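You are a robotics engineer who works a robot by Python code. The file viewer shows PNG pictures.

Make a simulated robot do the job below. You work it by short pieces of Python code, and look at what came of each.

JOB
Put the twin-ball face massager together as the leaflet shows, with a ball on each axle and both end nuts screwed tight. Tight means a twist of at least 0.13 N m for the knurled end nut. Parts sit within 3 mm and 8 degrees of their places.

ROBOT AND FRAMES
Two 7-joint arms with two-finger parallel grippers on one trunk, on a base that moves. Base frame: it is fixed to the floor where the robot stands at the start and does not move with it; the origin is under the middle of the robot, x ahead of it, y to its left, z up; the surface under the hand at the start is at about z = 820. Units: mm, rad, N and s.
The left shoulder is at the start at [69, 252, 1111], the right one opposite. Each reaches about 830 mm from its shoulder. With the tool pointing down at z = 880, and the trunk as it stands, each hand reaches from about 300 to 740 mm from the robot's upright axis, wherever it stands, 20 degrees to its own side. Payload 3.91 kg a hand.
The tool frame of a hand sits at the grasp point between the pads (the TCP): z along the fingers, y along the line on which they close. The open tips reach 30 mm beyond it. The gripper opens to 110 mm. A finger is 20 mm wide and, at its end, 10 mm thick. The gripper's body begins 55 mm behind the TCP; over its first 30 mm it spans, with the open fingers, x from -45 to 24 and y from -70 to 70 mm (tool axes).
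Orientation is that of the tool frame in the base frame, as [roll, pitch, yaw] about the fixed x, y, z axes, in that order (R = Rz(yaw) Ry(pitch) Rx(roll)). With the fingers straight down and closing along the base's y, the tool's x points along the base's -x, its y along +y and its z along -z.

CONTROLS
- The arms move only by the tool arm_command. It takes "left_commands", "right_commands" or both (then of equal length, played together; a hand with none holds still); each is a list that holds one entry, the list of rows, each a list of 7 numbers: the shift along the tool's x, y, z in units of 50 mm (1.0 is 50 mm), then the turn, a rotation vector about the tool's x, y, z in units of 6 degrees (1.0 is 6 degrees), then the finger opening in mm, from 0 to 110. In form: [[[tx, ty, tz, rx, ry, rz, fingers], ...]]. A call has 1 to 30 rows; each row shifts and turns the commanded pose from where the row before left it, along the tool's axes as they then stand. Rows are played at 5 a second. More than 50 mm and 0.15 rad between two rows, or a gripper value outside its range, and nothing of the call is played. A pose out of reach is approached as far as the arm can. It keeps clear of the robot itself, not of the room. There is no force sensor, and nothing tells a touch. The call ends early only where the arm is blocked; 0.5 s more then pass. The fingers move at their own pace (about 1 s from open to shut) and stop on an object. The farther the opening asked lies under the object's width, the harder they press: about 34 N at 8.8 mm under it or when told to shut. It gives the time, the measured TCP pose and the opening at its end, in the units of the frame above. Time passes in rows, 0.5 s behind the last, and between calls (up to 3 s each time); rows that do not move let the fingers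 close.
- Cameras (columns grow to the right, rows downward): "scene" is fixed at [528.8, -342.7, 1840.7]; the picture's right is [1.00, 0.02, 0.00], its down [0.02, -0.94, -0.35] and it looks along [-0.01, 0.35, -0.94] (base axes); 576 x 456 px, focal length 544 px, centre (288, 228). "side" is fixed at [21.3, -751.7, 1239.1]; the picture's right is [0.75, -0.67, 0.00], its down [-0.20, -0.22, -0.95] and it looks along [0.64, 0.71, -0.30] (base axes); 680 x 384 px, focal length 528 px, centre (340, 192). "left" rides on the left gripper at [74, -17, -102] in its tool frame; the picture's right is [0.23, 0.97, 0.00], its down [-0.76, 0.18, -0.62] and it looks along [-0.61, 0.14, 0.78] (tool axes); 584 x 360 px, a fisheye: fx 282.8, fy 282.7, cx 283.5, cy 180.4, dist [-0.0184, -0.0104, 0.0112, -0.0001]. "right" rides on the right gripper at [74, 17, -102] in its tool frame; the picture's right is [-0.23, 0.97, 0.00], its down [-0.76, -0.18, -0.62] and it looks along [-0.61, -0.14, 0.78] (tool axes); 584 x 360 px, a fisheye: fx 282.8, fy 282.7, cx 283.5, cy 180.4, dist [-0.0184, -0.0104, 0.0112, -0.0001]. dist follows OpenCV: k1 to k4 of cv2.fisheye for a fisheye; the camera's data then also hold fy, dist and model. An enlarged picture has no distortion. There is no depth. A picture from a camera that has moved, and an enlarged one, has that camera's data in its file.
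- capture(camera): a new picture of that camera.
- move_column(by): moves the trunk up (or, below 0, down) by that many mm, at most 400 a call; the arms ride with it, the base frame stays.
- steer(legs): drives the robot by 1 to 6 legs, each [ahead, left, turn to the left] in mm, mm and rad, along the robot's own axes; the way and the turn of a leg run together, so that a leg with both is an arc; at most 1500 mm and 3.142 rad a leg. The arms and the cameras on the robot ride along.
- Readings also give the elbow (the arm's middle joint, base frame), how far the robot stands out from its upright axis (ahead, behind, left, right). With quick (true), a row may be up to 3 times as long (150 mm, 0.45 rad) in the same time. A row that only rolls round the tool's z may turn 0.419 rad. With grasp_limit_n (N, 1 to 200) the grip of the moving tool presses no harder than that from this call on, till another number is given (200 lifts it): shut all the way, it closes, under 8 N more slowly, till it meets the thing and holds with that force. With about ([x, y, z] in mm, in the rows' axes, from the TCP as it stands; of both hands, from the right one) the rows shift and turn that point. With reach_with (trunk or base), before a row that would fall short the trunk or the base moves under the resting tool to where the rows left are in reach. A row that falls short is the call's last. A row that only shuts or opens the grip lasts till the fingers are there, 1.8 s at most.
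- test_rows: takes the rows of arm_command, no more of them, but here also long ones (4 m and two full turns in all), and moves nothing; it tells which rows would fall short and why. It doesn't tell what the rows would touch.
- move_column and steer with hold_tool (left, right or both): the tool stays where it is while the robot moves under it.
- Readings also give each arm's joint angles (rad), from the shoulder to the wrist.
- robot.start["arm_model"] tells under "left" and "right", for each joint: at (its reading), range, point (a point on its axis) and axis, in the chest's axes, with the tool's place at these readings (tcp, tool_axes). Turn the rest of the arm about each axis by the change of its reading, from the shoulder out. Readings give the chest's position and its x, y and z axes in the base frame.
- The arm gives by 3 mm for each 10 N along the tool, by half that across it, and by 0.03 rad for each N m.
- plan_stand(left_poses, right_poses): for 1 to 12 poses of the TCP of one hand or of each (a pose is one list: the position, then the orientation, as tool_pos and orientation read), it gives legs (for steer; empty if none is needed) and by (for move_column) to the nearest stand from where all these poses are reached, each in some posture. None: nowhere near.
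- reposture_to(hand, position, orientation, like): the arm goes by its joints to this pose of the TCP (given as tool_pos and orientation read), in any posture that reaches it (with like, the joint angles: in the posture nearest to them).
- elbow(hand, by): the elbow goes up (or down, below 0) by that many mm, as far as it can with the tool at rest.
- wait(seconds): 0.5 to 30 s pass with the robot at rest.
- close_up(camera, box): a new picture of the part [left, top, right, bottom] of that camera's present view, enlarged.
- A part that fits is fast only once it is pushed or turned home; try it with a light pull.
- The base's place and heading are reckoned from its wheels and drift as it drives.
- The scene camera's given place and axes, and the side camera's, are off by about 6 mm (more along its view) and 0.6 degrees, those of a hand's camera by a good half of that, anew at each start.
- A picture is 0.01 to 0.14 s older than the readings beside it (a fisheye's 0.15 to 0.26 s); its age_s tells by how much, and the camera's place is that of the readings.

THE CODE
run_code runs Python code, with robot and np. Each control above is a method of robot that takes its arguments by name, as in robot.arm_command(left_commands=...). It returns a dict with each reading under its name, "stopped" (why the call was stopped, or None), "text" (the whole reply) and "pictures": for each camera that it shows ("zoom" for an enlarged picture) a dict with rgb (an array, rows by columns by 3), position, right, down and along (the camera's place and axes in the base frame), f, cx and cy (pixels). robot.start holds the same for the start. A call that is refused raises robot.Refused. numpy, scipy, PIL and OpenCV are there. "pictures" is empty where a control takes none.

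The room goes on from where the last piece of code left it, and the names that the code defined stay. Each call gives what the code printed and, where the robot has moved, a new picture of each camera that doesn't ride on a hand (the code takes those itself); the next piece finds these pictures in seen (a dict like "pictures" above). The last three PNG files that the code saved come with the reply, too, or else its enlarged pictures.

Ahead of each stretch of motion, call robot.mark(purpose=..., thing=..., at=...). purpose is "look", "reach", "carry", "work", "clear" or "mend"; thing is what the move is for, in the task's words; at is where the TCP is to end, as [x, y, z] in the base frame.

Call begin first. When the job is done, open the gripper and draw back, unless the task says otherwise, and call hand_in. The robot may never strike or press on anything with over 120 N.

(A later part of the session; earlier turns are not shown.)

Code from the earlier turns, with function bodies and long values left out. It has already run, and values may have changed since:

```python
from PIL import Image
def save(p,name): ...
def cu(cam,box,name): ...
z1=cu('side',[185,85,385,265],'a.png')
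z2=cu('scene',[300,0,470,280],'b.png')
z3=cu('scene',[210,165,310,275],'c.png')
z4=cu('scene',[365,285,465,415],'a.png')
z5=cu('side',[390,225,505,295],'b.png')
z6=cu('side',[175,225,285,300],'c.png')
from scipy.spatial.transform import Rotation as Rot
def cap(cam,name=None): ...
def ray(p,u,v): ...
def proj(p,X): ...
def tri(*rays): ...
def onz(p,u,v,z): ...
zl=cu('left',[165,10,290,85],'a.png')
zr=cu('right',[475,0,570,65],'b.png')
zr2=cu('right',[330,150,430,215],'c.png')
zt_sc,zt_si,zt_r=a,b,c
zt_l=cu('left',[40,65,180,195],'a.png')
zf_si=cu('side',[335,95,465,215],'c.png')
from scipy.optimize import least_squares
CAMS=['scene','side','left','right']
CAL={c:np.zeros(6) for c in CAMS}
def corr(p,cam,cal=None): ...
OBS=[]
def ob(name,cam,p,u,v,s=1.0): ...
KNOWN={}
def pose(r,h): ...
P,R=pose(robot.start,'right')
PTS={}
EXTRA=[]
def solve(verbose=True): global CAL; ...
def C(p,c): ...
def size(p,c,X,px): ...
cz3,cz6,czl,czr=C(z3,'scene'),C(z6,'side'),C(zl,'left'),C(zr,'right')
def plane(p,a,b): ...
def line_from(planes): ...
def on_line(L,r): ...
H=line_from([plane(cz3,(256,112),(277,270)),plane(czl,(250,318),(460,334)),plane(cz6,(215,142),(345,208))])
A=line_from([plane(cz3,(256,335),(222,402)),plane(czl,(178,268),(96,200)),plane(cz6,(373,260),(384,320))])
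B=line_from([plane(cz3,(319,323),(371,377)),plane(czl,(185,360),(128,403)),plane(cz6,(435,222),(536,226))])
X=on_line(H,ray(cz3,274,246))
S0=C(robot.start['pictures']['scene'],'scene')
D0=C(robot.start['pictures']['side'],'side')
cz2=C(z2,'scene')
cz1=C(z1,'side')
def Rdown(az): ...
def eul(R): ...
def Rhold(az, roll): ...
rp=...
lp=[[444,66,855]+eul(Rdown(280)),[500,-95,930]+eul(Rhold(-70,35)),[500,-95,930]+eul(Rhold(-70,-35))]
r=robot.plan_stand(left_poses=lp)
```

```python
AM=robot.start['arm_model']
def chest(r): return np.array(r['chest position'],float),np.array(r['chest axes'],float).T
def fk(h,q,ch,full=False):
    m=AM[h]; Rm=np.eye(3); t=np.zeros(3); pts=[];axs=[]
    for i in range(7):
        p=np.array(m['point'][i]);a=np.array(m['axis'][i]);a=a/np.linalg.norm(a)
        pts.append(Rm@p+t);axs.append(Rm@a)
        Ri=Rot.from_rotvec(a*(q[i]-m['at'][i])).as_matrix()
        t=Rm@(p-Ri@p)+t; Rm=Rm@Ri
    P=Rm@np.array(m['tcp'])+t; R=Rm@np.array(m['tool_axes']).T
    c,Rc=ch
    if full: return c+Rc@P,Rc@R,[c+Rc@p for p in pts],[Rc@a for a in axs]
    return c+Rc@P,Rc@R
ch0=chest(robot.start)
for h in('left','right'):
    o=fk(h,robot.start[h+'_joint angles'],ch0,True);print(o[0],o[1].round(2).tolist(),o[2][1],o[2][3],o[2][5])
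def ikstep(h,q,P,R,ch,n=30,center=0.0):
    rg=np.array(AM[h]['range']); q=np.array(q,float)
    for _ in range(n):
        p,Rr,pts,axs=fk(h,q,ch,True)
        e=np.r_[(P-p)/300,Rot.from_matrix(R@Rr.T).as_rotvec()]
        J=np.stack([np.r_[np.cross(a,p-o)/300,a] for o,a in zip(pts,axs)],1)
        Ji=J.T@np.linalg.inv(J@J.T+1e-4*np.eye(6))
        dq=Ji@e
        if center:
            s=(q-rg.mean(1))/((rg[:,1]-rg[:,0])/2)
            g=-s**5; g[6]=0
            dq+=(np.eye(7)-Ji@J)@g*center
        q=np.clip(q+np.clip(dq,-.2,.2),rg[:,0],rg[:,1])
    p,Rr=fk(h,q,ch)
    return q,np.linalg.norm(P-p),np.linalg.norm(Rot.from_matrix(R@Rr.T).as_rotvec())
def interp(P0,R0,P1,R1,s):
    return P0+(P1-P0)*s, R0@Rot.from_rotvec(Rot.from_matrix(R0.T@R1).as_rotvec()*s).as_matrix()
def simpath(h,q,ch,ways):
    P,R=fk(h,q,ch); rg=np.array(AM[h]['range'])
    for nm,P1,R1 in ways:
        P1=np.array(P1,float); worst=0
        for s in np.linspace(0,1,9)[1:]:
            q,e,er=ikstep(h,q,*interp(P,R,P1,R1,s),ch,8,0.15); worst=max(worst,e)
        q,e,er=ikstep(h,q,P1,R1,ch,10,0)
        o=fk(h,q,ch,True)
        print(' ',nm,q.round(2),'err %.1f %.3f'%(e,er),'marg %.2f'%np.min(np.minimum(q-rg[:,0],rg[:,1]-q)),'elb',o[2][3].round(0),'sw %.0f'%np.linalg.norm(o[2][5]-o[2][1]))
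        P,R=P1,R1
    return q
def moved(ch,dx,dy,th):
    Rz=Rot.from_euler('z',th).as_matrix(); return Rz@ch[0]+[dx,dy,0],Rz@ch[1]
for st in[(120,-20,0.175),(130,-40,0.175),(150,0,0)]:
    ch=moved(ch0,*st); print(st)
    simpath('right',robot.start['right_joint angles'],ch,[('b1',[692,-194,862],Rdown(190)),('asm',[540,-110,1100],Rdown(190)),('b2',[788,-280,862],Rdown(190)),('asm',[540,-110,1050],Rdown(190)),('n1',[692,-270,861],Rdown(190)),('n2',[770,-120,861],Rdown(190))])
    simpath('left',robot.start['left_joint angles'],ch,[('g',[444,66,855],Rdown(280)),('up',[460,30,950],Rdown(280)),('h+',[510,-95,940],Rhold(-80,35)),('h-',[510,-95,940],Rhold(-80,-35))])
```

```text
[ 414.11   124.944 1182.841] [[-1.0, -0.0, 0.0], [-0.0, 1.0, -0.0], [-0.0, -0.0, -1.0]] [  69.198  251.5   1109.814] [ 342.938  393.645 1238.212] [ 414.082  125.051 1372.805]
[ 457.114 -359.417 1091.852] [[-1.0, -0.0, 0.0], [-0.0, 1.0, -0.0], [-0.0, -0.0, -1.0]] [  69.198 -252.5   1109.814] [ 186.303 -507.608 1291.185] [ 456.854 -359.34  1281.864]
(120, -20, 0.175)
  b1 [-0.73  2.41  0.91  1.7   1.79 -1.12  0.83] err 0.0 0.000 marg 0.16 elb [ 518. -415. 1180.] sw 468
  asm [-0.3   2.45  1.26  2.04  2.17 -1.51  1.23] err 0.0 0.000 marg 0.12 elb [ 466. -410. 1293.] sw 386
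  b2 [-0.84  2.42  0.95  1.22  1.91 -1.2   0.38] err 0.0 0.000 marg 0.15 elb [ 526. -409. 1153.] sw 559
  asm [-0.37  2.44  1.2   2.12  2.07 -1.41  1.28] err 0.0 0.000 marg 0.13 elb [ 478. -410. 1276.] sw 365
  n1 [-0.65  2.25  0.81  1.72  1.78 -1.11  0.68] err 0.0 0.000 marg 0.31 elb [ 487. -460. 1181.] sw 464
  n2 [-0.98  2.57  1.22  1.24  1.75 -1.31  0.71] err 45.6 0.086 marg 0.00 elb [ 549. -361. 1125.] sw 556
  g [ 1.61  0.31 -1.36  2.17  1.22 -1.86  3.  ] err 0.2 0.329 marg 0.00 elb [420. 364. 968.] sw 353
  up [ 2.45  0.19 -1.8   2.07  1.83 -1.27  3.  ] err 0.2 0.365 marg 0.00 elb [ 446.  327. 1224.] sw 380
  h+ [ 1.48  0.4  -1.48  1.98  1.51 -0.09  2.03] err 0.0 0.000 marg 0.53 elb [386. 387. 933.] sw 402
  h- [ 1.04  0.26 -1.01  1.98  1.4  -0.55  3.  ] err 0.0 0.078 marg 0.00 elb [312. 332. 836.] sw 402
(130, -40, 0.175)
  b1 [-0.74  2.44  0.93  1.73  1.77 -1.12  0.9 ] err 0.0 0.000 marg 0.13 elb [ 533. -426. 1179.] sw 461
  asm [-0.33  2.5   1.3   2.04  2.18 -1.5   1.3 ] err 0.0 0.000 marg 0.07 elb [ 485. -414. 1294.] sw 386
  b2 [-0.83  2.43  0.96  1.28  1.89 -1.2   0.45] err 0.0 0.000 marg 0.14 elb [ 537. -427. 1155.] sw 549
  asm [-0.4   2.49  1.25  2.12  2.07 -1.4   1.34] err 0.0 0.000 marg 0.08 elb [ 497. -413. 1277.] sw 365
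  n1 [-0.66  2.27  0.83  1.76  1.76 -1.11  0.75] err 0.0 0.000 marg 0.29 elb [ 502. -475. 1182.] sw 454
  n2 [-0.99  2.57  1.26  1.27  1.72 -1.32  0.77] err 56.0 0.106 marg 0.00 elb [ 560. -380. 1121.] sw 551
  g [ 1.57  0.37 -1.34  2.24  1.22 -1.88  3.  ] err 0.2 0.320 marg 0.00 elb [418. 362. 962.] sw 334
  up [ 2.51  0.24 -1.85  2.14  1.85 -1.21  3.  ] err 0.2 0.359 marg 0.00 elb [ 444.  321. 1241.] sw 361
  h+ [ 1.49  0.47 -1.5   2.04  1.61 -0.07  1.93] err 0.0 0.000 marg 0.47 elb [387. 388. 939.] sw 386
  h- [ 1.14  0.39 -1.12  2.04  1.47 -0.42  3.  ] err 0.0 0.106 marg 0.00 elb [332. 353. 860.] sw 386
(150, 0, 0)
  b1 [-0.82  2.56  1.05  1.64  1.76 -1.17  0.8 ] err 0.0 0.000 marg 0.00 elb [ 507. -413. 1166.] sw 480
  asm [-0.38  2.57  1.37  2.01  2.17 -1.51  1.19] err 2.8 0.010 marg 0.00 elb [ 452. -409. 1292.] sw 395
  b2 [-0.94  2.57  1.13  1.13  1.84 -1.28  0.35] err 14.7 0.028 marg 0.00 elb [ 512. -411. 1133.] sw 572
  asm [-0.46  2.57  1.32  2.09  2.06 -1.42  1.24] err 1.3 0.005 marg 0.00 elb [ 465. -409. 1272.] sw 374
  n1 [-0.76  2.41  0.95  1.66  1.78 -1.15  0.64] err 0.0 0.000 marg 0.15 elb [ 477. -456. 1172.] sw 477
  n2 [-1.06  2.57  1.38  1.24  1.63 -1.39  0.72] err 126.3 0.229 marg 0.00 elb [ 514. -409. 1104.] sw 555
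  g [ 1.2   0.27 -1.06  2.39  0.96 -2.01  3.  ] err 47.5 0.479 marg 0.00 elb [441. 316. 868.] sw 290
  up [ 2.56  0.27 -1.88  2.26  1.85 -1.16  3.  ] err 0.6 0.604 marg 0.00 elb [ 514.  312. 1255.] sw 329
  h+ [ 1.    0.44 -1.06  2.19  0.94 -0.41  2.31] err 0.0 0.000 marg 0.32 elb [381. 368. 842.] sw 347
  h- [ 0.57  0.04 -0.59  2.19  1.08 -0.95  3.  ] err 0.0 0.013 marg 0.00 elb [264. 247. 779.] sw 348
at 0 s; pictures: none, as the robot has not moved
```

```python
def rotm(a,t):
    K=np.array([[0,-a[2],a[1]],[a[2],0,-a[0]],[-a[1],a[0],0]]);return np.eye(3)+np.sin(t)*K+(1-np.cos(t))*K@K
_M={h:dict(p=np.array(AM[h]['point']),a=np.array(AM[h]['axis'])/np.linalg.norm(AM[h]['axis'],axis=1)[:,None],at=np.array(AM[h]['at']),tcp=np.array(AM[h]['tcp']),T=Rot.from_matrix(np.array(AM[h]['tool_axes']).T).as_matrix(),rg=np.array(AM[h]['range'])) for h in AM}
def fk(h,q,ch,full=False):
    m=_M[h]; c,Rc=ch; Rm=Rc.copy(); t=c.copy(); pts=[];axs=[]
    for i in range(7):
        p=m['p'][i];a=m['a'][i]
        pts.append(Rm@p+t);axs.append(Rm@a)
        Ri=rotm(a,q[i]-m['at'][i]); t=Rm@(p-Ri@p)+t; Rm=Rm@Ri
    P=Rm@m['tcp']+t; R=Rm@m['T']
    return (P,R,np.array(pts),np.array(axs)) if full else (P,R)
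def ik(h,q0,P,R,ch,w=0.002,skip7=False):
    rg=_M[h]['rg']; mid=rg.mean(1); hw=(rg[:,1]-rg[:,0])/2
    def f(q):
        p,Rr=fk(h,q,ch); s=(q-mid)/hw
        return np.r_[(p-P)/300,Rot.from_matrix(Rr@R.T).as_rotvec(),w*s**5,w*.05*(q-q0)]
    s=least_squares(f,np.clip(q0,rg[:,0]+1e-3,rg[:,1]-1e-3),bounds=(rg[:,0],rg[:,1]),max_nfev=60)
    return s.x,np.linalg.norm(s.fun[:3])*300,np.linalg.norm(s.fun[3:6])
def simpath(h,q,ch,ways,n=3):
    q=np.array(q,float);P,R=fk(h,q,ch); rg=_M[h]['rg']
    for nm,P1,R1 in ways:
        P1=np.array(P1,float)
        for s in np.linspace(0,1,n+1)[1:]:
            q,e,er=ik(h,q,*interp(P,R,P1,R1,s),ch,w=0.01)
        o=fk(h,q,ch,True)
        print(' ',nm,q.round(2),'err %.1f %.3f'%(e,er),'marg %.2f'%np.min(np.minimum(q-rg[:,0],rg[:,1]-q)),'elb',o[2][3].round(0),'sw %.0f'%np.linalg.norm(o[2][5]-o[2][1]))
        P,R=P1,R1
    return q
for st in[(0,0,0),(120,-20,0.175),(110,-30,0.35),(90,-60,0.5)]:
    ch=moved(ch0,*st); print(st)
    simpath('right',robot.start['right_joint angles'],ch,[('b1',[692,-194,862],Rdown(190)),('asm',[540,-110,1100],Rdown(190)),('b2',[788,-280,862],Rdown(190)),('asm',[540,-110,1050],Rdown(190)),('n1',[692,-270,861],Rdown(190)),('n2',[770,-120,861],Rdown(190))])
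    simpath('left',robot.start['left_joint angles'],ch,[('g',[444,66,855],Rdown(280)),('up',[460,30,950],Rdown(280)),('h+',[510,-95,940],Rhold(-70,35)),('h-',[510,-95,940],Rhold(-70,-35))])
```

```text
(0, 0, 0)
  b1 [-1.15  2.57  1.55  1.25  1.51 -1.36  0.5 ] err 61.3 0.126 marg 0.00 elb [ 364. -409. 1084.] sw 554
  asm [-0.69  2.57  1.57  1.63  1.89 -1.67  0.91] err 39.9 0.084 marg 0.00 elb [ 345. -409. 1217.] sw 483
  b2 [-1.15  2.57  1.56  0.97  1.52 -1.29  0.22] err 98.7 0.200 marg 0.00 elb [ 364. -409. 1084.] sw 595
  asm [-0.79  2.57  1.57  1.67  1.81 -1.62  0.93] err 33.5 0.071 marg 0.00 elb [ 354. -409. 1190.] sw 475
  n1 [-1.15  2.57  1.55  1.07  1.53 -1.4   0.32] err 35.5 0.074 marg 0.00 elb [ 364. -409. 1084.] sw 581
  n2 [-1.15  2.57  1.55  1.29  1.49 -1.21  0.55] err 139.9 0.276 marg 0.00 elb [ 364. -409. 1084.] sw 548
  g [ 2.67  0.05 -2.5   1.89  2.14 -0.66  3.  ] err 0.1 0.000 marg 0.00 elb [ 358.  250. 1278.] sw 423
  up [ 2.68  0.16 -2.2   1.78  2.15 -1.03  3.  ] err 0.1 0.000 marg 0.00 elb [ 352.  280. 1285.] sw 450
  h+ [ 1.72  0.47 -1.65  1.8   1.98  0.22  1.76] err 0.0 0.000 marg 0.71 elb [360. 374. 999.] sw 445
  h- [ 1.57  0.46 -1.47  1.8   2.38  0.1   2.48] err 0.0 0.000 marg 0.48 elb [343. 374. 963.] sw 445
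(120, -20, 0.175)
  b1 [-0.79  2.37  1.01  1.7   1.73 -1.18  0.85] err 0.0 0.000 marg 0.19 elb [ 517. -423. 1164.] sw 468
  asm [-0.4   2.43  1.38  2.04  2.12 -1.58  1.28] err 0.0 0.000 marg 0.14 elb [ 480. -412. 1272.] sw 386
  b2 [-0.86  2.41  1.    1.22  1.88 -1.23  0.39] err 0.0 0.000 marg 0.16 elb [ 526. -412. 1147.] sw 559
  asm [-0.5   2.41  1.36  2.12  2.01 -1.51  1.33] err 0.0 0.000 marg 0.16 elb [ 493. -415. 1247.] sw 365
  n1 [-0.67  2.24  0.83  1.72  1.77 -1.13  0.68] err 0.0 0.000 marg 0.32 elb [ 487. -462. 1178.] sw 464
  n2 [-1.15  2.57  1.54  1.32  1.52 -1.45  0.75] err 13.2 0.028 marg 0.00 elb [ 549. -359. 1083.] sw 543
  g [ 2.92 -0.28 -2.5   2.17  2.34 -0.33  3.  ] err 0.1 0.001 marg 0.00 elb [ 387.  172. 1329.] sw 353
  up [ 2.96 -0.07 -2.23  2.06  2.37 -0.73  3.  ] err 0.1 0.000 marg 0.00 elb [ 372.  234. 1354.] sw 380
  h+ [ 1.84  0.35 -1.9   2.07  2.24  0.47  1.51] err 0.0 0.000 marg 0.44 elb [ 435.  380. 1025.] sw 379
  h- [ 1.67  0.39 -1.73  2.07  2.42  0.34  2.43] err 0.0 0.000 marg 0.44 elb [414. 388. 980.] sw 379
(110, -30, 0.35)
  b1 [-0.59  2.18  0.75  1.84  1.74 -1.11  0.9 ] err 0.0 0.000 marg 0.39 elb [ 533. -423. 1185.] sw 437
  asm [-0.2   2.26  1.17  2.15  2.17 -1.55  1.32] err 0.0 0.000 marg 0.31 elb [ 493. -415. 1279.] sw 358
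  b2 [-0.66  2.19  0.73  1.39  1.92 -1.14  0.43] err 0.0 0.000 marg 0.38 elb [ 540. -418. 1172.] sw 531
  asm [-0.3   2.23  1.15  2.23  2.05 -1.47  1.37] err 0.0 0.000 marg 0.28 elb [ 507. -416. 1257.] sw 335
  n1 [-0.42  2.03  0.55  1.84  1.74 -1.1   0.72] err 0.0 0.000 marg 0.54 elb [ 497. -468. 1186.] sw 435
  n2 [-0.85  2.42  1.04  1.41  1.8  -1.22  0.78] err 0.0 0.000 marg 0.14 elb [ 579. -341. 1151.] sw 526
  g [ 2.77 -0.23 -2.35  2.    2.16 -0.56  3.  ] err 0.1 0.001 marg 0.00 elb [ 366.  227. 1297.] sw 397
  up [ 2.75 -0.09 -2.05  1.89  2.18 -0.95  3.  ] err 0.1 0.000 marg 0.00 elb [ 357.  269. 1306.] sw 423
  h+ [ 1.76  0.21 -1.8   1.9   2.04  0.25  1.69] err 0.0 0.000 marg 0.61 elb [ 369.  376. 1002.] sw 421
  h- [ 1.63  0.23 -1.67  1.9   2.38  0.13  2.47] err 0.0 0.000 marg 0.48 elb [352. 377. 965.] sw 421
(90, -60, 0.5)
  b1 [-0.44  2.05  0.59  1.87  1.73 -1.1   0.93] err 0.0 0.000 marg 0.51 elb [ 543. -428. 1188.] sw 428
  asm [-0.03  2.18  0.98  2.17  2.18 -1.54  1.36] err 0.0 0.000 marg 0.34 elb [ 503. -416. 1283.] sw 352
  b2 [-0.52  2.05  0.57  1.44  1.91 -1.13  0.47] err 0.0 0.000 marg 0.52 elb [ 546. -427. 1175.] sw 520
  asm [-0.14  2.15  0.96  2.26  2.06 -1.46  1.41] err 0.0 0.000 marg 0.26 elb [ 517. -417. 1261.] sw 329
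  n1 [-0.19  1.88  0.33  1.89  1.69 -1.13  0.77] err 0.0 0.000 marg 0.63 elb [ 504. -479. 1178.] sw 425
  n2 [-0.75  2.3   0.88  1.46  1.85 -1.16  0.81] err 0.0 0.000 marg 0.27 elb [ 588. -341. 1166.] sw 518
  g [ 2.34 -0.03 -2.01  1.83  1.74 -1.08  3.  ] err 0.1 0.000 marg 0.00 elb [ 332.  317. 1185.] sw 438
  up [ 2.55 -0.1  -1.9   1.73  2.02 -1.16  2.9 ] err 0.0 0.000 marg 0.10 elb [ 320.  281. 1252.] sw 461
  h+ [ 1.3   0.09 -1.28  1.73  1.69 -0.4   1.69] err 0.0 0.000 marg 0.49 elb [244. 311. 882.] sw 462
  h- [ 1.55  0.13 -1.54  1.73  2.32 -0.15  2.48] err 0.0 0.000 marg 0.52 elb [277. 343. 942.] sw 462
at 0 s; pictures: none, as the robot has not moved
```

```python
def segd(a,b,c,d):
    s=np.linspace(0,1,40)[:,None]; A=a+(b-a)*s;B=c+(d-c)*s
    return np.min(np.linalg.norm(A[:,None]-B[None],axis=2))
def Rgrasp(az,tilt):  # tilt>0: fingers lean toward tool +x
    return Rdown(az)@Rot.from_euler('y',tilt,degrees=True).as_matrix()
for st in[(90,-60,0.5),(90,-20,0.5),(70,-30,0.6),(80,0,0.6),(60,-40,0.7)]:
    ch=moved(ch0,*st); print(st)
    q=simpath('right',robot.start['right_joint angles'],ch,[('b2',[788,-280,862],Rdown(195)),('n2',[770,-120,861],Rdown(195))])
    for ap in([550,-120],[560,-160]):
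        q=simpath('right',q,ch,[('asm',ap+[1055],Rdown(180))])
        o=fk('right',q,ch,True); T=np.array(ap+[1025.])
        print('   LOS upper %.0f fore %.0f shoulder %.0f'%(segd(D0['position'],T,o[2][1],o[2][3]),segd(D0['position'],T,o[2][3],o[2][5]),segd(D0['position'],T,o[2][0],o[2][1])))
    simpath('left',robot.start['left_joint angles'],ch,[('g',[449.5,37,854],Rgrasp(280,0)),('up',[470,10,950],Rdown(280)),('h+',[530,-115,945],Rhold(-65,35)),('h-',[550,-115,945],Rhold(-65,-35))])
```

```text
(90, -60, 0.5)
  b2 [-0.52  2.05  0.57  1.44  1.91 -1.13  0.39] err 0.0 0.000 marg 0.52 elb [ 546. -427. 1175.] sw 520
  n2 [-0.75  2.3   0.88  1.46  1.85 -1.16  0.72] err 0.0 0.000 marg 0.27 elb [ 588. -341. 1166.] sw 518
  asm [-0.08  2.13  0.9   2.24  2.07 -1.46  1.52] err 0.0 0.000 marg 0.28 elb [ 510. -425. 1264.] sw 335
   LOS upper 71 fore 204 shoulder 131
  asm [ 0.16  2.08  0.63  2.25  2.08 -1.45  1.39] err 0.0 0.000 marg 0.26 elb [ 479. -457. 1268.] sw 330
   LOS upper 82 fore 200 shoulder 154
  g [ 2.4  -0.14 -2.05  1.77  1.83 -1.01  3.  ] err 0.1 0.000 marg 0.00 elb [ 340.  280. 1200.] sw 453
  up [ 2.52 -0.16 -1.87  1.65  2.01 -1.2   2.91] err 0.0 0.000 marg 0.10 elb [ 329.  266. 1241.] sw 478
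  h+ [ 1.36  0.03 -1.35  1.69  1.44 -0.26  1.97] err 0.0 0.000 marg 0.43 elb [265. 299. 896.] sw 471
  h- [ 0.99 -0.2  -0.91  1.6   1.29 -0.74  2.9 ] err 0.1 0.000 marg 0.10 elb [217. 195. 833.] sw 489
(90, -20, 0.5)
  b2 [-0.46  1.98  0.51  1.42  1.9  -1.14  0.3 ] err 0.0 0.000 marg 0.59 elb [ 533. -407. 1172.] sw 524
  n2 [-0.67  2.23  0.78  1.5   1.87 -1.13  0.66] err 0.0 0.000 marg 0.34 elb [ 577. -328. 1174.] sw 509
  asm [ 0.18  2.07  0.63  2.28  2.09 -1.45  1.42] err 0.0 0.000 marg 0.23 elb [ 477. -419. 1269.] sw 322
   LOS upper 87 fore 201 shoulder 158
  asm [ 0.44  2.05  0.33  2.28  2.09 -1.44  1.27] err 0.0 0.000 marg 0.23 elb [ 445. -445. 1270.] sw 322
   LOS upper 98 fore 191 shoulder 182
  g [ 2.47 -0.29 -2.08  1.7   1.95 -0.94  3.  ] err 0.1 0.000 marg 0.00 elb [ 345.  270. 1217.] sw 468
  up [ 2.49 -0.25 -1.82  1.57  1.99 -1.24  2.95] err 0.0 0.000 marg 0.05 elb [ 340.  276. 1228.] sw 495
  h+ [ 1.71 -0.07 -1.73  1.62  1.99  0.14  1.74] err 0.0 0.000 marg 0.34 elb [324. 336. 987.] sw 484
  h- [ 1.6  -0.08 -1.6   1.54  2.36 -0.01  2.49] err 0.0 0.000 marg 0.32 elb [314. 323. 958.] sw 502
(70, -30, 0.6)
  b2 [-0.32  1.86  0.41  1.4   1.86 -1.18  0.29] err 0.0 0.000 marg 0.71 elb [ 528. -405. 1161.] sw 528
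  n2 [-0.59  2.13  0.66  1.5   1.89 -1.12  0.64] err 0.0 0.000 marg 0.43 elb [ 573. -321. 1178.] sw 510
  asm [ 0.43  2.05  0.35  2.29  2.1  -1.44  1.38] err 0.0 0.000 marg 0.23 elb [ 467. -416. 1270.] sw 321
   LOS upper 92 fore 199 shoulder 165
  asm [ 0.69  2.05  0.05  2.28  2.09 -1.45  1.24] err 0.0 0.000 marg 0.23 elb [ 436. -442. 1268.] sw 323
   LOS upper 101 fore 186 shoulder 190
  g [ 1.87 -0.22 -1.59  1.54  1.37 -1.59  2.91] err 0.0 0.000 marg 0.10 elb [ 300.  307. 1045.] sw 502
  up [ 2.31 -0.34 -1.68  1.4   1.82 -1.43  2.85] err 0.1 0.000 marg 0.06 elb [ 308.  270. 1177.] sw 528
  h+ [ 1.44 -0.18 -1.44  1.46  1.86 -0.24  1.59] err 0.0 0.000 marg 0.22 elb [250. 291. 920.] sw 518
  h- [ 1.52 -0.21 -1.49  1.36  2.28 -0.21  2.47] err 0.0 0.000 marg 0.19 elb [265. 288. 943.] sw 536
(80, 0, 0.6)
  b2 [-0.16  1.78  0.28  1.43  1.81 -1.21  0.25] err 0.0 0.000 marg 0.78 elb [ 521. -397. 1153.] sw 523
  n2 [-0.5   2.06  0.58  1.57  1.86 -1.11  0.62] err 0.0 0.000 marg 0.51 elb [ 571. -318. 1180.] sw 496
  asm [ 0.68  2.05  0.11  2.34  2.11 -1.44  1.32] err 0.0 0.000 marg 0.17 elb [ 448. -410. 1269.] sw 306
   LOS upper 101 fore 193 shoulder 178
  asm [ 0.92  2.07 -0.17  2.32  2.1  -1.46  1.17] err 0.0 0.000 marg 0.19 elb [ 416. -433. 1264.] sw 311
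   LOS upper 109 fore 171 shoulder 203
  g [ 1.83 -0.29 -1.57  1.52  1.33 -1.63  2.95] err 0.1 0.000 marg 0.05 elb [ 313.  314. 1034.] sw 505
  up [ 2.29 -0.4  -1.65  1.38  1.79 -1.46  2.91] err 0.1 0.000 marg 0.00 elb [ 322.  280. 1169.] sw 531
  h+ [ 1.47 -0.23 -1.52  1.45  1.75 -0.15  1.74] err 0.0 0.000 marg 0.17 elb [270. 308. 930.] sw 519
  h- [ 1.53 -0.27 -1.55  1.35  2.3  -0.14  2.48] err 0.0 0.000 marg 0.14 elb [282. 302. 948.] sw 537
(60, -40, 0.7)
  b2 [ 0.11  1.73  0.03  1.43  1.78 -1.23  0.29] err 0.0 0.000 marg 0.78 elb [ 524. -408. 1148.] sw 524
  n2 [-0.46  2.01  0.53  1.53  1.86 -1.12  0.64] err 0.0 0.000 marg 0.56 elb [ 574. -323. 1177.] sw 503
  asm [ 0.71  2.05  0.05  2.31  2.1  -1.45  1.37] err 0.0 0.000 marg 0.20 elb [ 463. -415. 1268.] sw 314
   LOS upper 94 fore 197 shoulder 168
  asm [ 0.96  2.08 -0.23  2.3   2.09 -1.47  1.23] err 0.0 0.000 marg 0.21 elb [ 433. -441. 1263.] sw 316
   LOS upper 102 fore 180 shoulder 193
  g [ 1.89 -0.33 -1.61  1.4   1.39 -1.56  2.78] err 0.1 0.000 marg 0.07 elb [ 268.  286. 1052.] sw 528
  up [ 2.19 -0.4  -1.57  1.32  1.68 -1.54  2.76] err 8.3 0.017 marg 0.00 elb [ 276.  265. 1142.] sw 543
  h+ [ 1.41 -0.29 -1.42  1.31  2.06 -0.36  1.36] err 0.1 0.000 marg 0.11 elb [220. 262. 923.] sw 544
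  h- [ 1.47 -0.33 -1.44  1.2   2.27 -0.37  2.4 ] err 0.1 0.000 marg 0.07 elb [232. 254. 939.] sw 562
at 0 s; pictures: none, as the robot has not moved
```

```python
for st in[(65,-45,0.57),(50,-62,0.57)]:
    ch=moved(ch0,*st); print(st)
    q=simpath('right',robot.start['right_joint angles'],ch,[('b1',[692,-194,862],Rdown(195)),('b2',[788,-280,862],Rdown(195)),('n2',[770,-120,861],Rdown(195))])
    for ap in([520,-70],[530,-100]):
        q=simpath('right',q,ch,[('asm',ap+[1055],Rdown(180))])
        o=fk('right',q,ch,True); T=np.array(ap+[1025.])
        print('   LOS upper %.0f fore %.0f shoulder %.0f'%(segd(D0['position'],T,o[2][1],o[2][3]),segd(D0['position'],T,o[2][3],o[2][5]),segd(D0['position'],T,o[2][0],o[2][1])))
    simpath('left',robot.start['left_joint angles'],ch,[('g',[449.5,37,854],Rgrasp(280,0)),('up',[455,30,890],Rdown(280)),('h+',[505,-75,945],Rhold(-65,35)),('h-',[525,-65,945],Rhold(-65,-35))])
_=cu('scene',[420,60,576,300],'a.png')
```

```text
(65, -45, 0.57)
  b1 [-0.3   1.94  0.44  1.83  1.73 -1.12  0.76] err 0.0 0.000 marg 0.62 elb [ 521. -416. 1181.] sw 437
  b2 [-0.45  1.96  0.5   1.36  1.91 -1.15  0.29] err 0.0 0.000 marg 0.61 elb [ 531. -406. 1168.] sw 535
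  n2 [-0.67  2.21  0.75  1.43  1.9  -1.13  0.63] err 0.0 0.000 marg 0.35 elb [ 571. -323. 1172.] sw 524
  asm [-0.09  2.14  0.92  2.25  2.08 -1.46  1.62] err 0.0 0.000 marg 0.26 elb [ 510. -378. 1265.] sw 330
   LOS upper 69 fore 207 shoulder 122
  asm [ 0.09  2.09  0.72  2.27  2.09 -1.45  1.52] err 0.0 0.000 marg 0.24 elb [ 489. -405. 1268.] sw 325
   LOS upper 78 fore 204 shoulder 140
  g [ 1.89 -0.16 -1.6   1.57  1.39 -1.57  2.9 ] err 0.0 0.000 marg 0.10 elb [ 300.  307. 1049.] sw 496
  up [ 2.13 -0.2  -1.71  1.55  1.63 -1.42  2.91] err 0.0 0.000 marg 0.09 elb [ 308.  298. 1123.] sw 500
  h+ [ 1.39  0.02 -1.36  1.65  1.73 -0.29  1.71] err 0.0 0.000 marg 0.42 elb [221. 325. 903.] sw 479
  h- [ 1.54  0.02 -1.49  1.57  2.3  -0.21  2.49] err 0.0 0.000 marg 0.42 elb [242. 340. 941.] sw 496
(50, -62, 0.57)
  b1 [-0.4   2.    0.52  1.77  1.77 -1.11  0.75] err 0.0 0.000 marg 0.56 elb [ 519. -413. 1184.] sw 453
  b2 [-0.54  2.02  0.56  1.29  1.96 -1.15  0.28] err 0.0 0.000 marg 0.54 elb [ 529. -402. 1168.] sw 548
  n2 [-0.73  2.27  0.82  1.33  1.92 -1.16  0.6 ] err 0.0 0.000 marg 0.30 elb [ 564. -319. 1165.] sw 542
  asm [-0.18  2.17  0.99  2.18  2.06 -1.47  1.62] err 0.0 0.000 marg 0.33 elb [ 507. -378. 1261.] sw 350
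   LOS upper 65 fore 205 shoulder 124
  asm [-0.03  2.12  0.82  2.2   2.07 -1.46  1.52] err 0.0 0.000 marg 0.31 elb [ 488. -405. 1265.] sw 344
   LOS upper 74 fore 203 shoulder 141
  g [ 1.93 -0.14 -1.63  1.53  1.43 -1.53  2.85] err 0.0 0.000 marg 0.16 elb [ 284.  297. 1062.] sw 504
  up [ 2.13 -0.17 -1.71  1.51  1.64 -1.42  2.85] err 0.0 0.000 marg 0.16 elb [ 291.  288. 1124.] sw 508
  h+ [ 1.35  0.01 -1.28  1.6   1.8  -0.38  1.6 ] err 0.0 0.000 marg 0.41 elb [201. 304. 896.] sw 490
  h- [ 1.51  0.02 -1.42  1.52  2.27 -0.3   2.48] err 0.0 0.000 marg 0.42 elb [223. 322. 935.] sw 507
at 0 s; pictures: a.png
```

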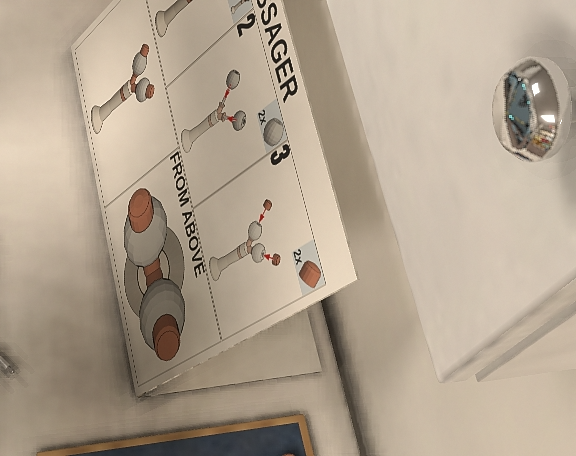

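```python
robot.mark(purpose="reach",thing="handle",at=[450,37,854])
last=robot.steer(legs=[[45,-62,0.57]])
print(last['text'])
L1=cap('left','a.png'); R1=cap('right','b.png')
```

```text
time_s: 2.3
left_tool_pos: [337.1, 285.3, 1183.6]
left_orientation: [-3.14, 0.001, -2.562]
left_width: 109.7
left_joint angles: [2.484, 0.525, -1.255, 1.773, 2.059, -1.977, 1.408]
left_elbow: [130.5, 472.1, 1238.4]
right_tool_pos: [638.5, -97.4, 1092.5]
right_orientation: [-3.141, -0.001, -2.564]
right_width: 110.1
right_joint angles: [0.045, 2.217, 0.627, 1.834, 2.138, -1.487, 0.583]
right_elbow: [495.1, -368.1, 1292.4]
trunk travel left (down, up): [-375.0, 139.0]
robot x, y, heading: [58.9, -42.9, 0.577]
stands out: [509.0, 299.0, 466.0, 588.0]
chest position: [103.7, -16.9, 1120.8]
chest axes: [[0.7329, 0.4774, -0.4847], [-0.5458, 0.8379, 0.0], [0.4061, 0.2645, 0.8747]]
at 2 s; pictures: scene, side, a.png, b.png
```

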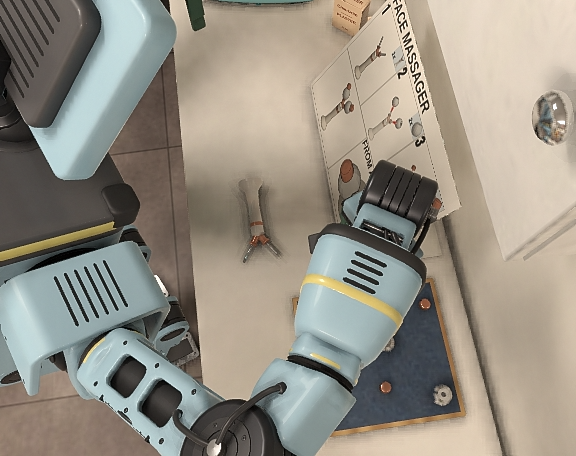

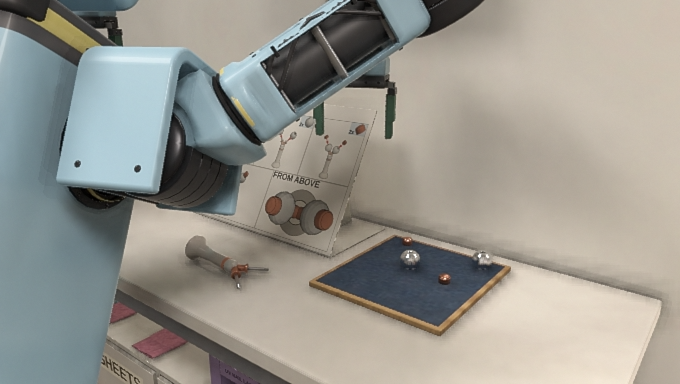

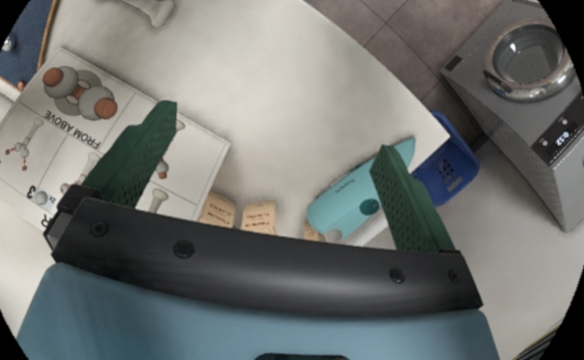

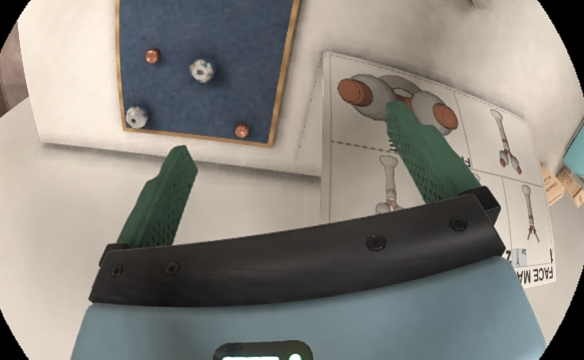

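```python
y1=cu('right',[110,35,220,145],'a.png')
y2=cu('right',[185,50,295,160],'b.png')
y3=cu('side',[305,70,410,145],'c.png')
st1=last
```

```text
at 2 s; pictures: a.png, b.png, c.png
```

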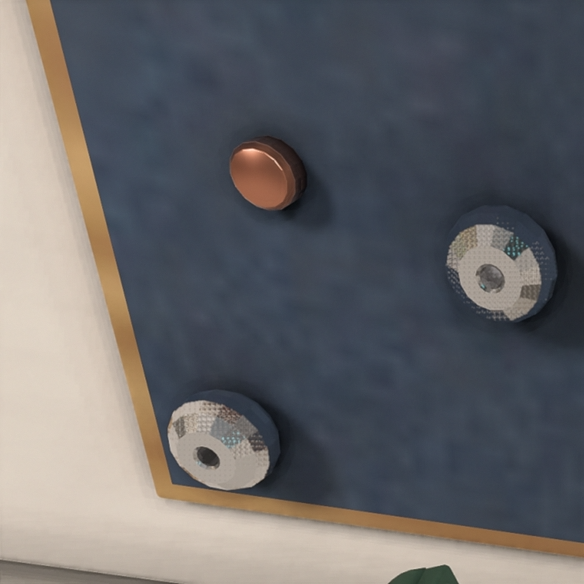

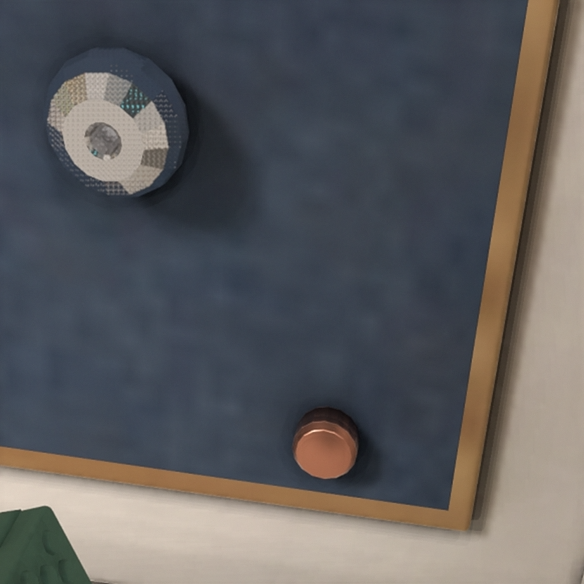

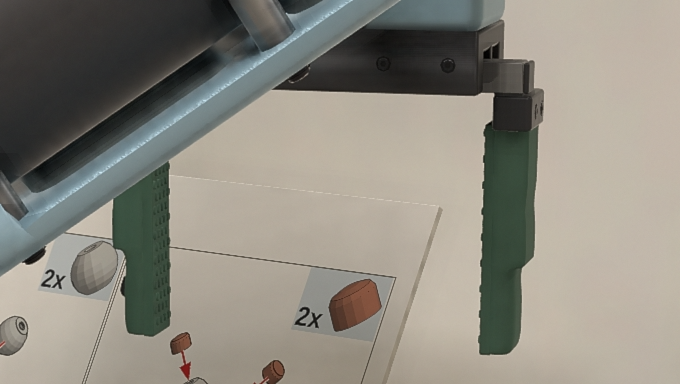

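```python
CAL['odo']=np.zeros(6)
for o in OBS:
    if o[1] in('left','right'): o[2]['old']=True
def odoT(e): return Rot.from_euler('z',e[3]).as_matrix(),np.array([e[0],e[1],e[2]])
def corr(p,cam,cal=None):
    cal=cal or CAL; e=cal[cam]
    M=np.stack([p['right'],p['down'],p['along']],1).astype(float)
    U,_,Vt=np.linalg.svd(M); M=U@Vt
    M2=M@Rot.from_rotvec(e[3:]).as_matrix(); pos=np.array(p['position'],float)+M@e[:3]
    if cam in('scene','side') or p.get('old'):
        Ro,to=odoT(cal['odo']); M2=Ro@M2; pos=Ro@pos+to
    q=dict(p); q['position']=pos; q['right'],q['down'],q['along']=M2.T
    return q
KNOWN0=dict(KNOWN); KNOWN={}
ALL=CAMS+['odo']
def solve(verbose=True):
    global CAL
    names=sorted({o[0] for o in OBS}); n0=6*len(ALL)
    x0=[CAL[c] for c in ALL]
    for n in names:
        if n in PTS: x0.append(PTS[n])
        elif n in KNOWN: x0.append(KNOWN[n][0])
        else: x0.append(tri(*[ray(corr(o[2],o[1]),o[3],o[4]) for o in OBS if o[0]==n])[0])
    x0=np.concatenate(x0)
    def un(x):
        return {c:x[6*i:6*i+6] for i,c in enumerate(ALL)},{n:x[n0+3*i:n0+3+3*i] for i,n in enumerate(names)}
    def f(x):
        cal,pts=un(x); r=[]; cache={}
        for n,c,p,u,v,s in OBS:
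            if id(p) not in cache: cache[id(p)]=corr(p,c,cal)
            r+=list((proj(cache[id(p)],pts[n])-[u,v])/s)
        for c in CAMS:
            k=1 if c in('scene','side') else .55
            r+=list(cal[c][:3]/(np.array([4,4,7])*k))+list(cal[c][3:]/(np.radians(.45)*k))
        r+=list(cal['odo']/[4,4,.3,.01,1,1])
        Ro,to=odoT(cal['odo'])
        for n,(X,s) in KNOWN0.items(): r+=list((pts[n]-Ro@X-to)/s)
        for n,(X,s) in KNOWN.items():
            if n in pts: r+=list((pts[n]-X)/s)
        for g in EXTRA: r+=list(g(pts))
        return np.array(r)
    s=least_squares(f,x0,x_scale='jac')
    CAL,pts=un(s.x); PTS.update(pts)
    if verbose:
        cov=np.linalg.inv(s.jac.T@s.jac); sd=np.sqrt(np.diag(cov))
        for c in ALL: print(c,CAL[c][:3],np.degrees(CAL[c][3:]))
        for i,n in enumerate(names):
            print(n,pts[n].round(1),'sd',sd[n0+3*i:n0+3+3*i].round(1),[ (o[1][:2],(proj(corr(o[2],o[1]),pts[n])-[o[3],o[4]]).round(1).tolist()) for o in OBS if o[0]==n])
        print('cost',s.cost)
ob('nut1','right',y1,260.5,177.5,2); ob('ball1','right',y1,490,278,2); ob('ball2','right',y1,207.5,457.5,2); ob('T3','right',y1,172,483,2)
ob('ball1','right',y2,103,141,2); ob('nut2','right',y2,324.5,453.5,2); ob('T4','right',y2,448,510,2)
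P,R=pose(st1,'right')
KNOWN['rf1+']=(P+R@[0,60,30],1.2); ob('rf1+','side',y3,148,334,2)
KNOWN['rf1-']=(P+R@[0,-60,30],1.2); ob('rf1-','side',y3,498,353,2)
solve()
```

```text
scene [0.08  1.441 7.821] [-0.127 -0.435 -0.144]
side [-0.09  -3.553 -2.371] [-0.017  0.224  0.022]
left [ 0.485  1.138 -0.203] [-0.321  0.08  -0.054]
right [-1.449  1.033 -1.474] [-0.107 -0.062  0.013]
odo [0.962 1.953 0.031] [0.302 0.    0.   ]
T1 [ 534.8 -115.4  830.3] sd [1.4 1.6 1.5] [('sc', [0.3, 0.0]), ('si', [-0.6, -0.6]), ('ri', [-0.3, 0.5]), ('le', [0.0, -0.7])]
T2 [ 576.1 -345.9  830.4] sd [1.7 1.7 1.5] [('sc', [0.5, 0.2]), ('si', [0.2, -0.6]), ('ri', [-0.6, -0.5]), ('le', [0.8, -0.7])]
T3 [ 825.9 -300.6  830.3] sd [2.1 1.9 1.5] [('sc', [-0.6, -0.1]), ('si', [0.8, -0.1]), ('ri', [1.2, 0.2])]
T4 [783.7 -70.3 830.3] sd [1.8 1.7 1.5] [('sc', [-0.7, 0.1]), ('si', [0.9, -0.3]), ('ri', [1.2, 0.3])]
ball1 [ 693.4 -189.   860.5] sd [1.5 1.5 1.4] [('sc', [0.3, -0.4]), ('si', [-0.1, 0.6]), ('ri', [-0.3, 0.3]), ('ri', [-0.3, -0.2])]
ball2 [ 789.8 -274.5  860.5] sd [1.9 1.7 1.4] [('sc', [-0.2, 0.0]), ('si', [-0.1, -0.3]), ('ri', [-0.8, 0.4])]
nut1 [ 693.6 -265.1  842.8] sd [1.6 1.6 1.5] [('sc', [0.0, 0.4]), ('si', [-0.1, 0.2]), ('ri', [0.4, -0.1]), ('le', [-0.8, 1.6]), ('ri', [0.3, -1.1])]
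nut2 [ 770.3 -114.7  842.9] sd [1.7 1.6 1.5] [('sc', [0.4, 0.0]), ('si', [-0.6, 0.5]), ('ri', [-1.1, 0.7])]
rf+ [ 459.2 -299.5 1062.2] sd [1.8 1.8 1. ] [('si', [0.3, 0.4])]
rf- [ 460.1 -420.  1061.8] sd [2.  1.8 1. ] [('si', [-0.1, 0.1])]
rf1+ [ 605.2  -46.9 1062. ] sd [1.  1.1 0.9] [('si', [0.5, -0.5])]
rf1- [ 671.4 -148.  1062. ] sd [1.1 1.  0.8] [('si', [-0.3, -0.5])]
tipA [429.8 -41.2 822.9] sd [1.5 1.8 1.7] [('sc', [1.6, 0.2]), ('si', [0.5, 0.2]), ('le', [-0.1, -0.2]), ('ri', [0.6, -2.1])]
tipB [499.5 -28.2 831.1] sd [1.5 1.7 1.7] [('sc', [-2.4, -1.1]), ('si', [0.4, 0.6]), ('le', [-0.2, 0.8]), ('ri', [-0.2, 1.9])]
cost 12.596421183253215
at 2 s; pictures: none, as the robot has not moved
```

```python
from scipy.spatial.transform import Slerp
from scipy.ndimage import gaussian_filter1d
def handle_now():
    cz3,cz6,czl=C(z3,'scene'),C(z6,'side'),C(zl,'left')
    H=line_from([plane(cz3,(256,112),(277,270)),plane(czl,(250,318),(460,334)),plane(cz6,(215,142),(345,208))])
    A=line_from([plane(cz3,(256,335),(222,402)),plane(czl,(178,268),(96,200)),plane(cz6,(373,260),(384,320))])
    B=line_from([plane(cz3,(319,323),(371,377)),plane(czl,(185,360),(128,403)),plane(cz6,(435,222),(536,226))])
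    J,res=tri(H,A,B)
    return H,A,B,J,res
H,A,B,J,res=handle_now(); h=-H[1] if H[1][1]>0 else H[1]
print(J,res,h,np.degrees(np.arctan2(h[1],h[0]))%360, [np.linalg.norm(PTS[k]-J) for k in('tipA','tipB')])
def mkpath(P0,R0,ways,vmax=40,wmax=0.13,n=None,blend=0.12,ease=True):
    Ps=[np.array(P0,float)]+[np.array(w[0],float) for w in ways]; Rs=[R0]+[w[1] for w in ways]
    dP=[];dR=[]
    for i in range(len(ways)):
        L=max(np.linalg.norm(Ps[i+1]-Ps[i])/vmax,np.linalg.norm(Rot.from_matrix(Rs[i].T@Rs[i+1]).as_rotvec())/wmax,1e-3)
        m=max(2,int(np.ceil(L*20)))
        for s in np.linspace(0,1,m+1)[(0 if i==0 else 1):]:
            p,r=interp(Ps[i],Rs[i],Ps[i+1],Rs[i+1],s);dP.append(p);dR.append(Rot.from_matrix(r).as_quat())
    dP=np.array(dP);dR=np.array(dR)
    for i in range(1,len(dR)):
        if dR[i]@dR[i-1]<0:dR[i]*=-1
    if len(ways)>1 and blend:
        sg=blend*100
        def sm(a):
            k=min(len(a)-1,int(4*sg)); b=np.r_[2*a[0]-a[k:0:-1],a,2*a[-1]-a[-2:-k-2:-1]]
            return gaussian_filter1d(b,sg,axis=0,mode='nearest')[k:-k]
        e0,e1,q0,q1=dP[0].copy(),dP[-1].copy(),dR[0].copy(),dR[-1].copy()
        dP=sm(dP);dR=sm(dR);dP[0],dP[-1],dR[0],dR[-1]=e0,e1,q0,q1
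    rr=Rot.from_quat(dR)
    ds=np.maximum(np.linalg.norm(np.diff(dP,axis=0),axis=1)/vmax,(rr[:-1].inv()*rr[1:]).magnitude()/wmax)+1e-9
    S=np.r_[0,np.cumsum(ds)]; T=S[-1]
    ramp=1.5 if ease else 0
    N=n or int(np.ceil(T+ramp))
    t=np.linspace(0,N,400); v=np.minimum(1,np.minimum(t,N-t)/max(min(ramp,N/2),1e-6)); c=np.cumsum(v);c=(c-c[0])/(c[-1]-c[0])*T
    sk=np.clip(np.interp(np.arange(1,N+1),t,c),0,T)
    sl=Slerp(S,rr)
    return [(np.array([np.interp(s,S,dP[:,j]) for j in range(3)]),sl(s).as_matrix()) for s in sk]
def torows(P0,R0,path,f):
    rows=[];P,R=np.array(P0,float),R0
    f=np.broadcast_to(f,len(path))
    for (p,r),g in zip(path,f):
        rows.append([float(x) for x in np.r_[R.T@(p-P)/50,np.degrees(Rot.from_matrix(R.T@r).as_rotvec())/6,g]]);P,R=p,r
    return rows
CMD={h_:pose(last,h_) for h_ in('left','right')}
GR={'left':110.,'right':110.}
def show(r,hs=('left','right')):
    print('t',r['time_s'],'stopped',r['stopped'])
    for h_ in hs:
        P,R=pose(r,h_)
        print(' ',h_,P,np.array(r[h_+'_orientation']),'w',r[h_+'_width'],'dP',(P-CMD[h_][0]).round(2),'dR',Rot.from_matrix(R@CMD[h_][1].T).as_rotvec().round(4),'q',r[h_+'_joint angles'],'elb',r[h_+'_elbow'])
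def plan(h_,ways,f=None,**k):
    path=mkpath(*CMD[h_],ways,**k)
    f=GR[h_] if f is None else f
    ff=np.linspace(GR[h_],f,len(path)+1)[1:] if np.isscalar(f) else f
    return torows(*CMD[h_],path,ff)
def adv(h_,rows):
    P,R=CMD[h_]
    for w in rows:
        P=P+R@np.array(w[:3])*50; R=R@Rot.from_rotvec(np.radians(np.array(w[3:6])*6)).as_matrix()
    CMD[h_]=(P,R); GR[h_]=rows[-1][6]
LOG=[]
def play(left=None,right=None,quiet=False,**k):
    global last
    kw={}
    if left and right:
        n=max(len(left),len(right))
        left=left+[[0]*6+[left[-1][6]]]*(n-len(left)); right=right+[[0]*6+[right[-1][6]]]*(n-len(right))
    if left: kw['left_commands']=[left]
    if right: kw['right_commands']=[right]
    last=robot.arm_command(**kw,**k); LOG.append({a:b for a,b in last.items() if a!='pictures'})
    if left: adv('left',left)
    if right: adv('right',right)
    if not quiet: show(last)
    if last['stopped']: print(last['text'])
    return last
def test(left=None,right=None):
    kw={}
    if left: kw['left_commands']=[left]
    if right: kw['right_commands']=[right]
    r=robot.test_rows(**kw); print(r['text']); return r
azh=np.degrees(np.arctan2(h[1],h[0]))%360
G=J-h*27; print('grasp pt',G)
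Rg=Rdown(azh)
rows=plan('left',[([G[0],G[1],925],Rg)],f=60)
print(len(rows)); _=test(left=rows)
_=test(left=plan('left',[([G[0],G[1],925],Rg),([G[0],G[1],855],Rg)],f=60))
```

```text
[455.185  15.402 833.283] [1.11, 0.48, 1.22] [ 0.179 -0.981 -0.08 ] 280.323324604627 [np.float64(62.92945722257366), np.float64(62.191284349260705)]
grasp pt [450.362  41.88  835.434]
11
every row is in reach
every row is in reach
at 2 s; pictures: scene, side
```

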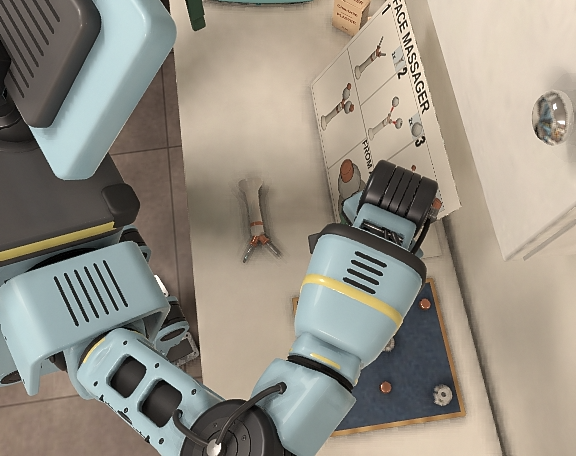

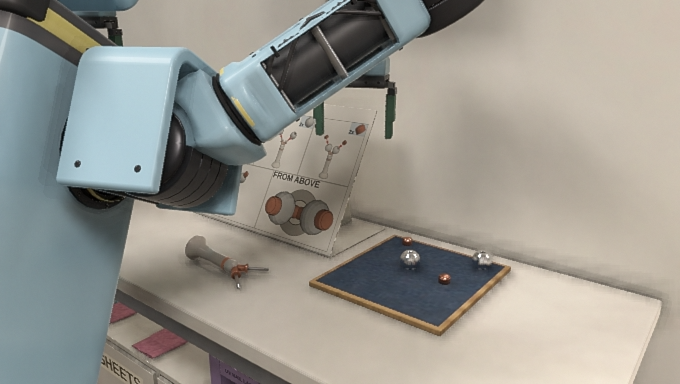

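```python
yv=np.cross([0,0,-1.],h);yv/=np.linalg.norm(yv); Rg=np.stack([h,yv,np.cross(h,yv)],1)
Pg=G-Rg[:,2]*19
Ppre=Pg-Rg[:,2]*60
print(Pg,Ppre,Rg)
r=test(left=plan('left',[(Ppre,Rg),(Pg,Rg)],f=60))
if 'every row' in r['text']:
    robot.mark(purpose="reach",thing="handle",at=Pg.round(0).tolist())
    play(left=plan('left',[(Ppre,Rg)],f=60))
    L2=cap('left','a.png')
```

```text
[450.633  40.391 854.374] [451.49   35.688 914.183] [[ 0.179 -0.984 -0.014]
 [-0.981 -0.179  0.078]
 [-0.08  -0.    -0.997]]
every row is in reach
t 5.9 stopped None
  left [453.   37.4 913.8] [ 3.141  0.077 -1.388] w 59.9 dP [ 1.51  1.71 -0.38] dR [-0.003  0.     0.003] q [2.162, -0.229, -1.658, 1.501, 1.642, -1.546, 2.897] elb [300.8, 291.1, 1130.3]
  right [ 638.3  -97.4 1093. ] [-3.141  0.    -2.564] w 110.1 dP [-0.2  0.   0.5] dR [ 0.001 -0.001  0.   ] q [0.052, 2.218, 0.63, 1.831, 2.142, -1.492, 0.583] elb [490.2, -367.3, 1289.0]
at 6 s; pictures: scene, side, a.png
```

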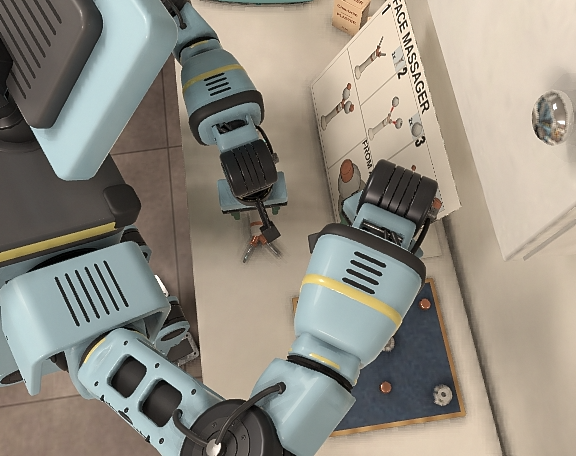

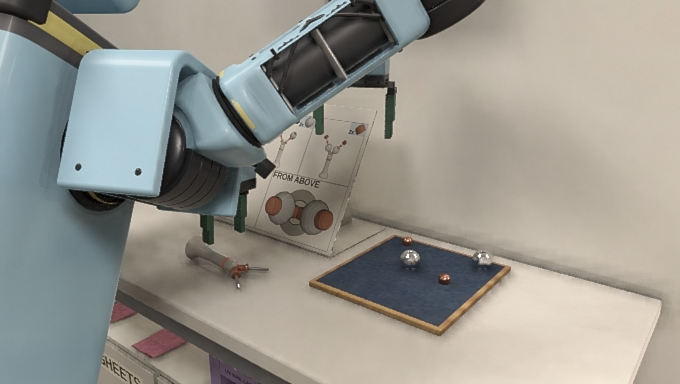

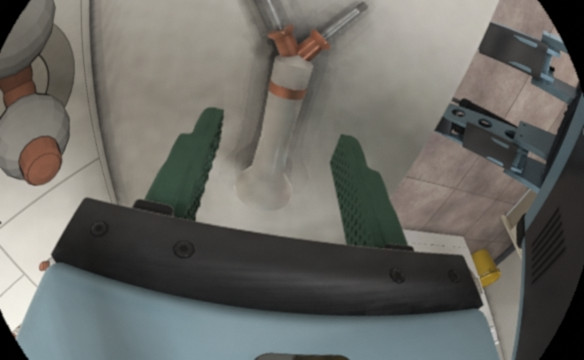

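```python
from PIL import ImageDraw
def overlay(p,cam,pts=(),lines=(),name='a.png',up=2):
    im=Image.fromarray(np.asarray(p['rgb']).astype(np.uint8)); im=im.resize((im.width*up,im.height*up),Image.BICUBIC); d=ImageDraw.Draw(im); q=C(p,cam)
    g=lambda X:(proj(q,np.array(X,float))+.5)*up-.5
    for X in pts:
        u,v=g(X); d.line([u-5,v,u+5,v],fill=(255,0,0)); d.line([u,v-5,u,v+5],fill=(255,0,0))
    for l in lines:
        uv=g(l); d.line([tuple(x) for x in uv],fill=(0,255,255))
    im.save(name)
def circ(c,n,r,k=33):
    n=np.array(n,float)/np.linalg.norm(n);a=np.cross(n,[.3,.5,.8]);a/=np.linalg.norm(a);b=np.cross(n,a);t=np.linspace(0,2*np.pi,k)[:,None]
    return np.array(c)+r*(np.cos(t)*a+np.sin(t)*b)
def fingers(r,h_):
    P,R=pose(r,h_);w=r[h_+'_width']/2
    return [np.array([P+R@[x,s*w,z] for x,z in((10,-10),(10,30),(-10,30),(-10,-10))]) for s in(1,-1)]
w1=cu('left',[190,0,400,200],'c.png')
overlay(w1,'left',[J,G,PTS['tipA']],[np.array([J,PTS['tipA']]),np.array([J,PTS['tipB']]),np.array([J,J-h*115]),circ(J-h*115,h,24)]+fingers(last,'left'),'a.png')
w2=cu('side',[175,195,285,300],'c.png')
overlay(w2,'side',[J,G,PTS['tipA']],fingers(last,'left'),'b.png')
print(last['chest position'],last['chest axes'])
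```

```text
[101.9, -17.9, 1117.6] [[0.7315, 0.4767, -0.4875], [-0.546, 0.8378, 0.0], [0.4084, 0.2662, 0.8731]]
at 6 s; pictures: a.png, c.png, b.png
```

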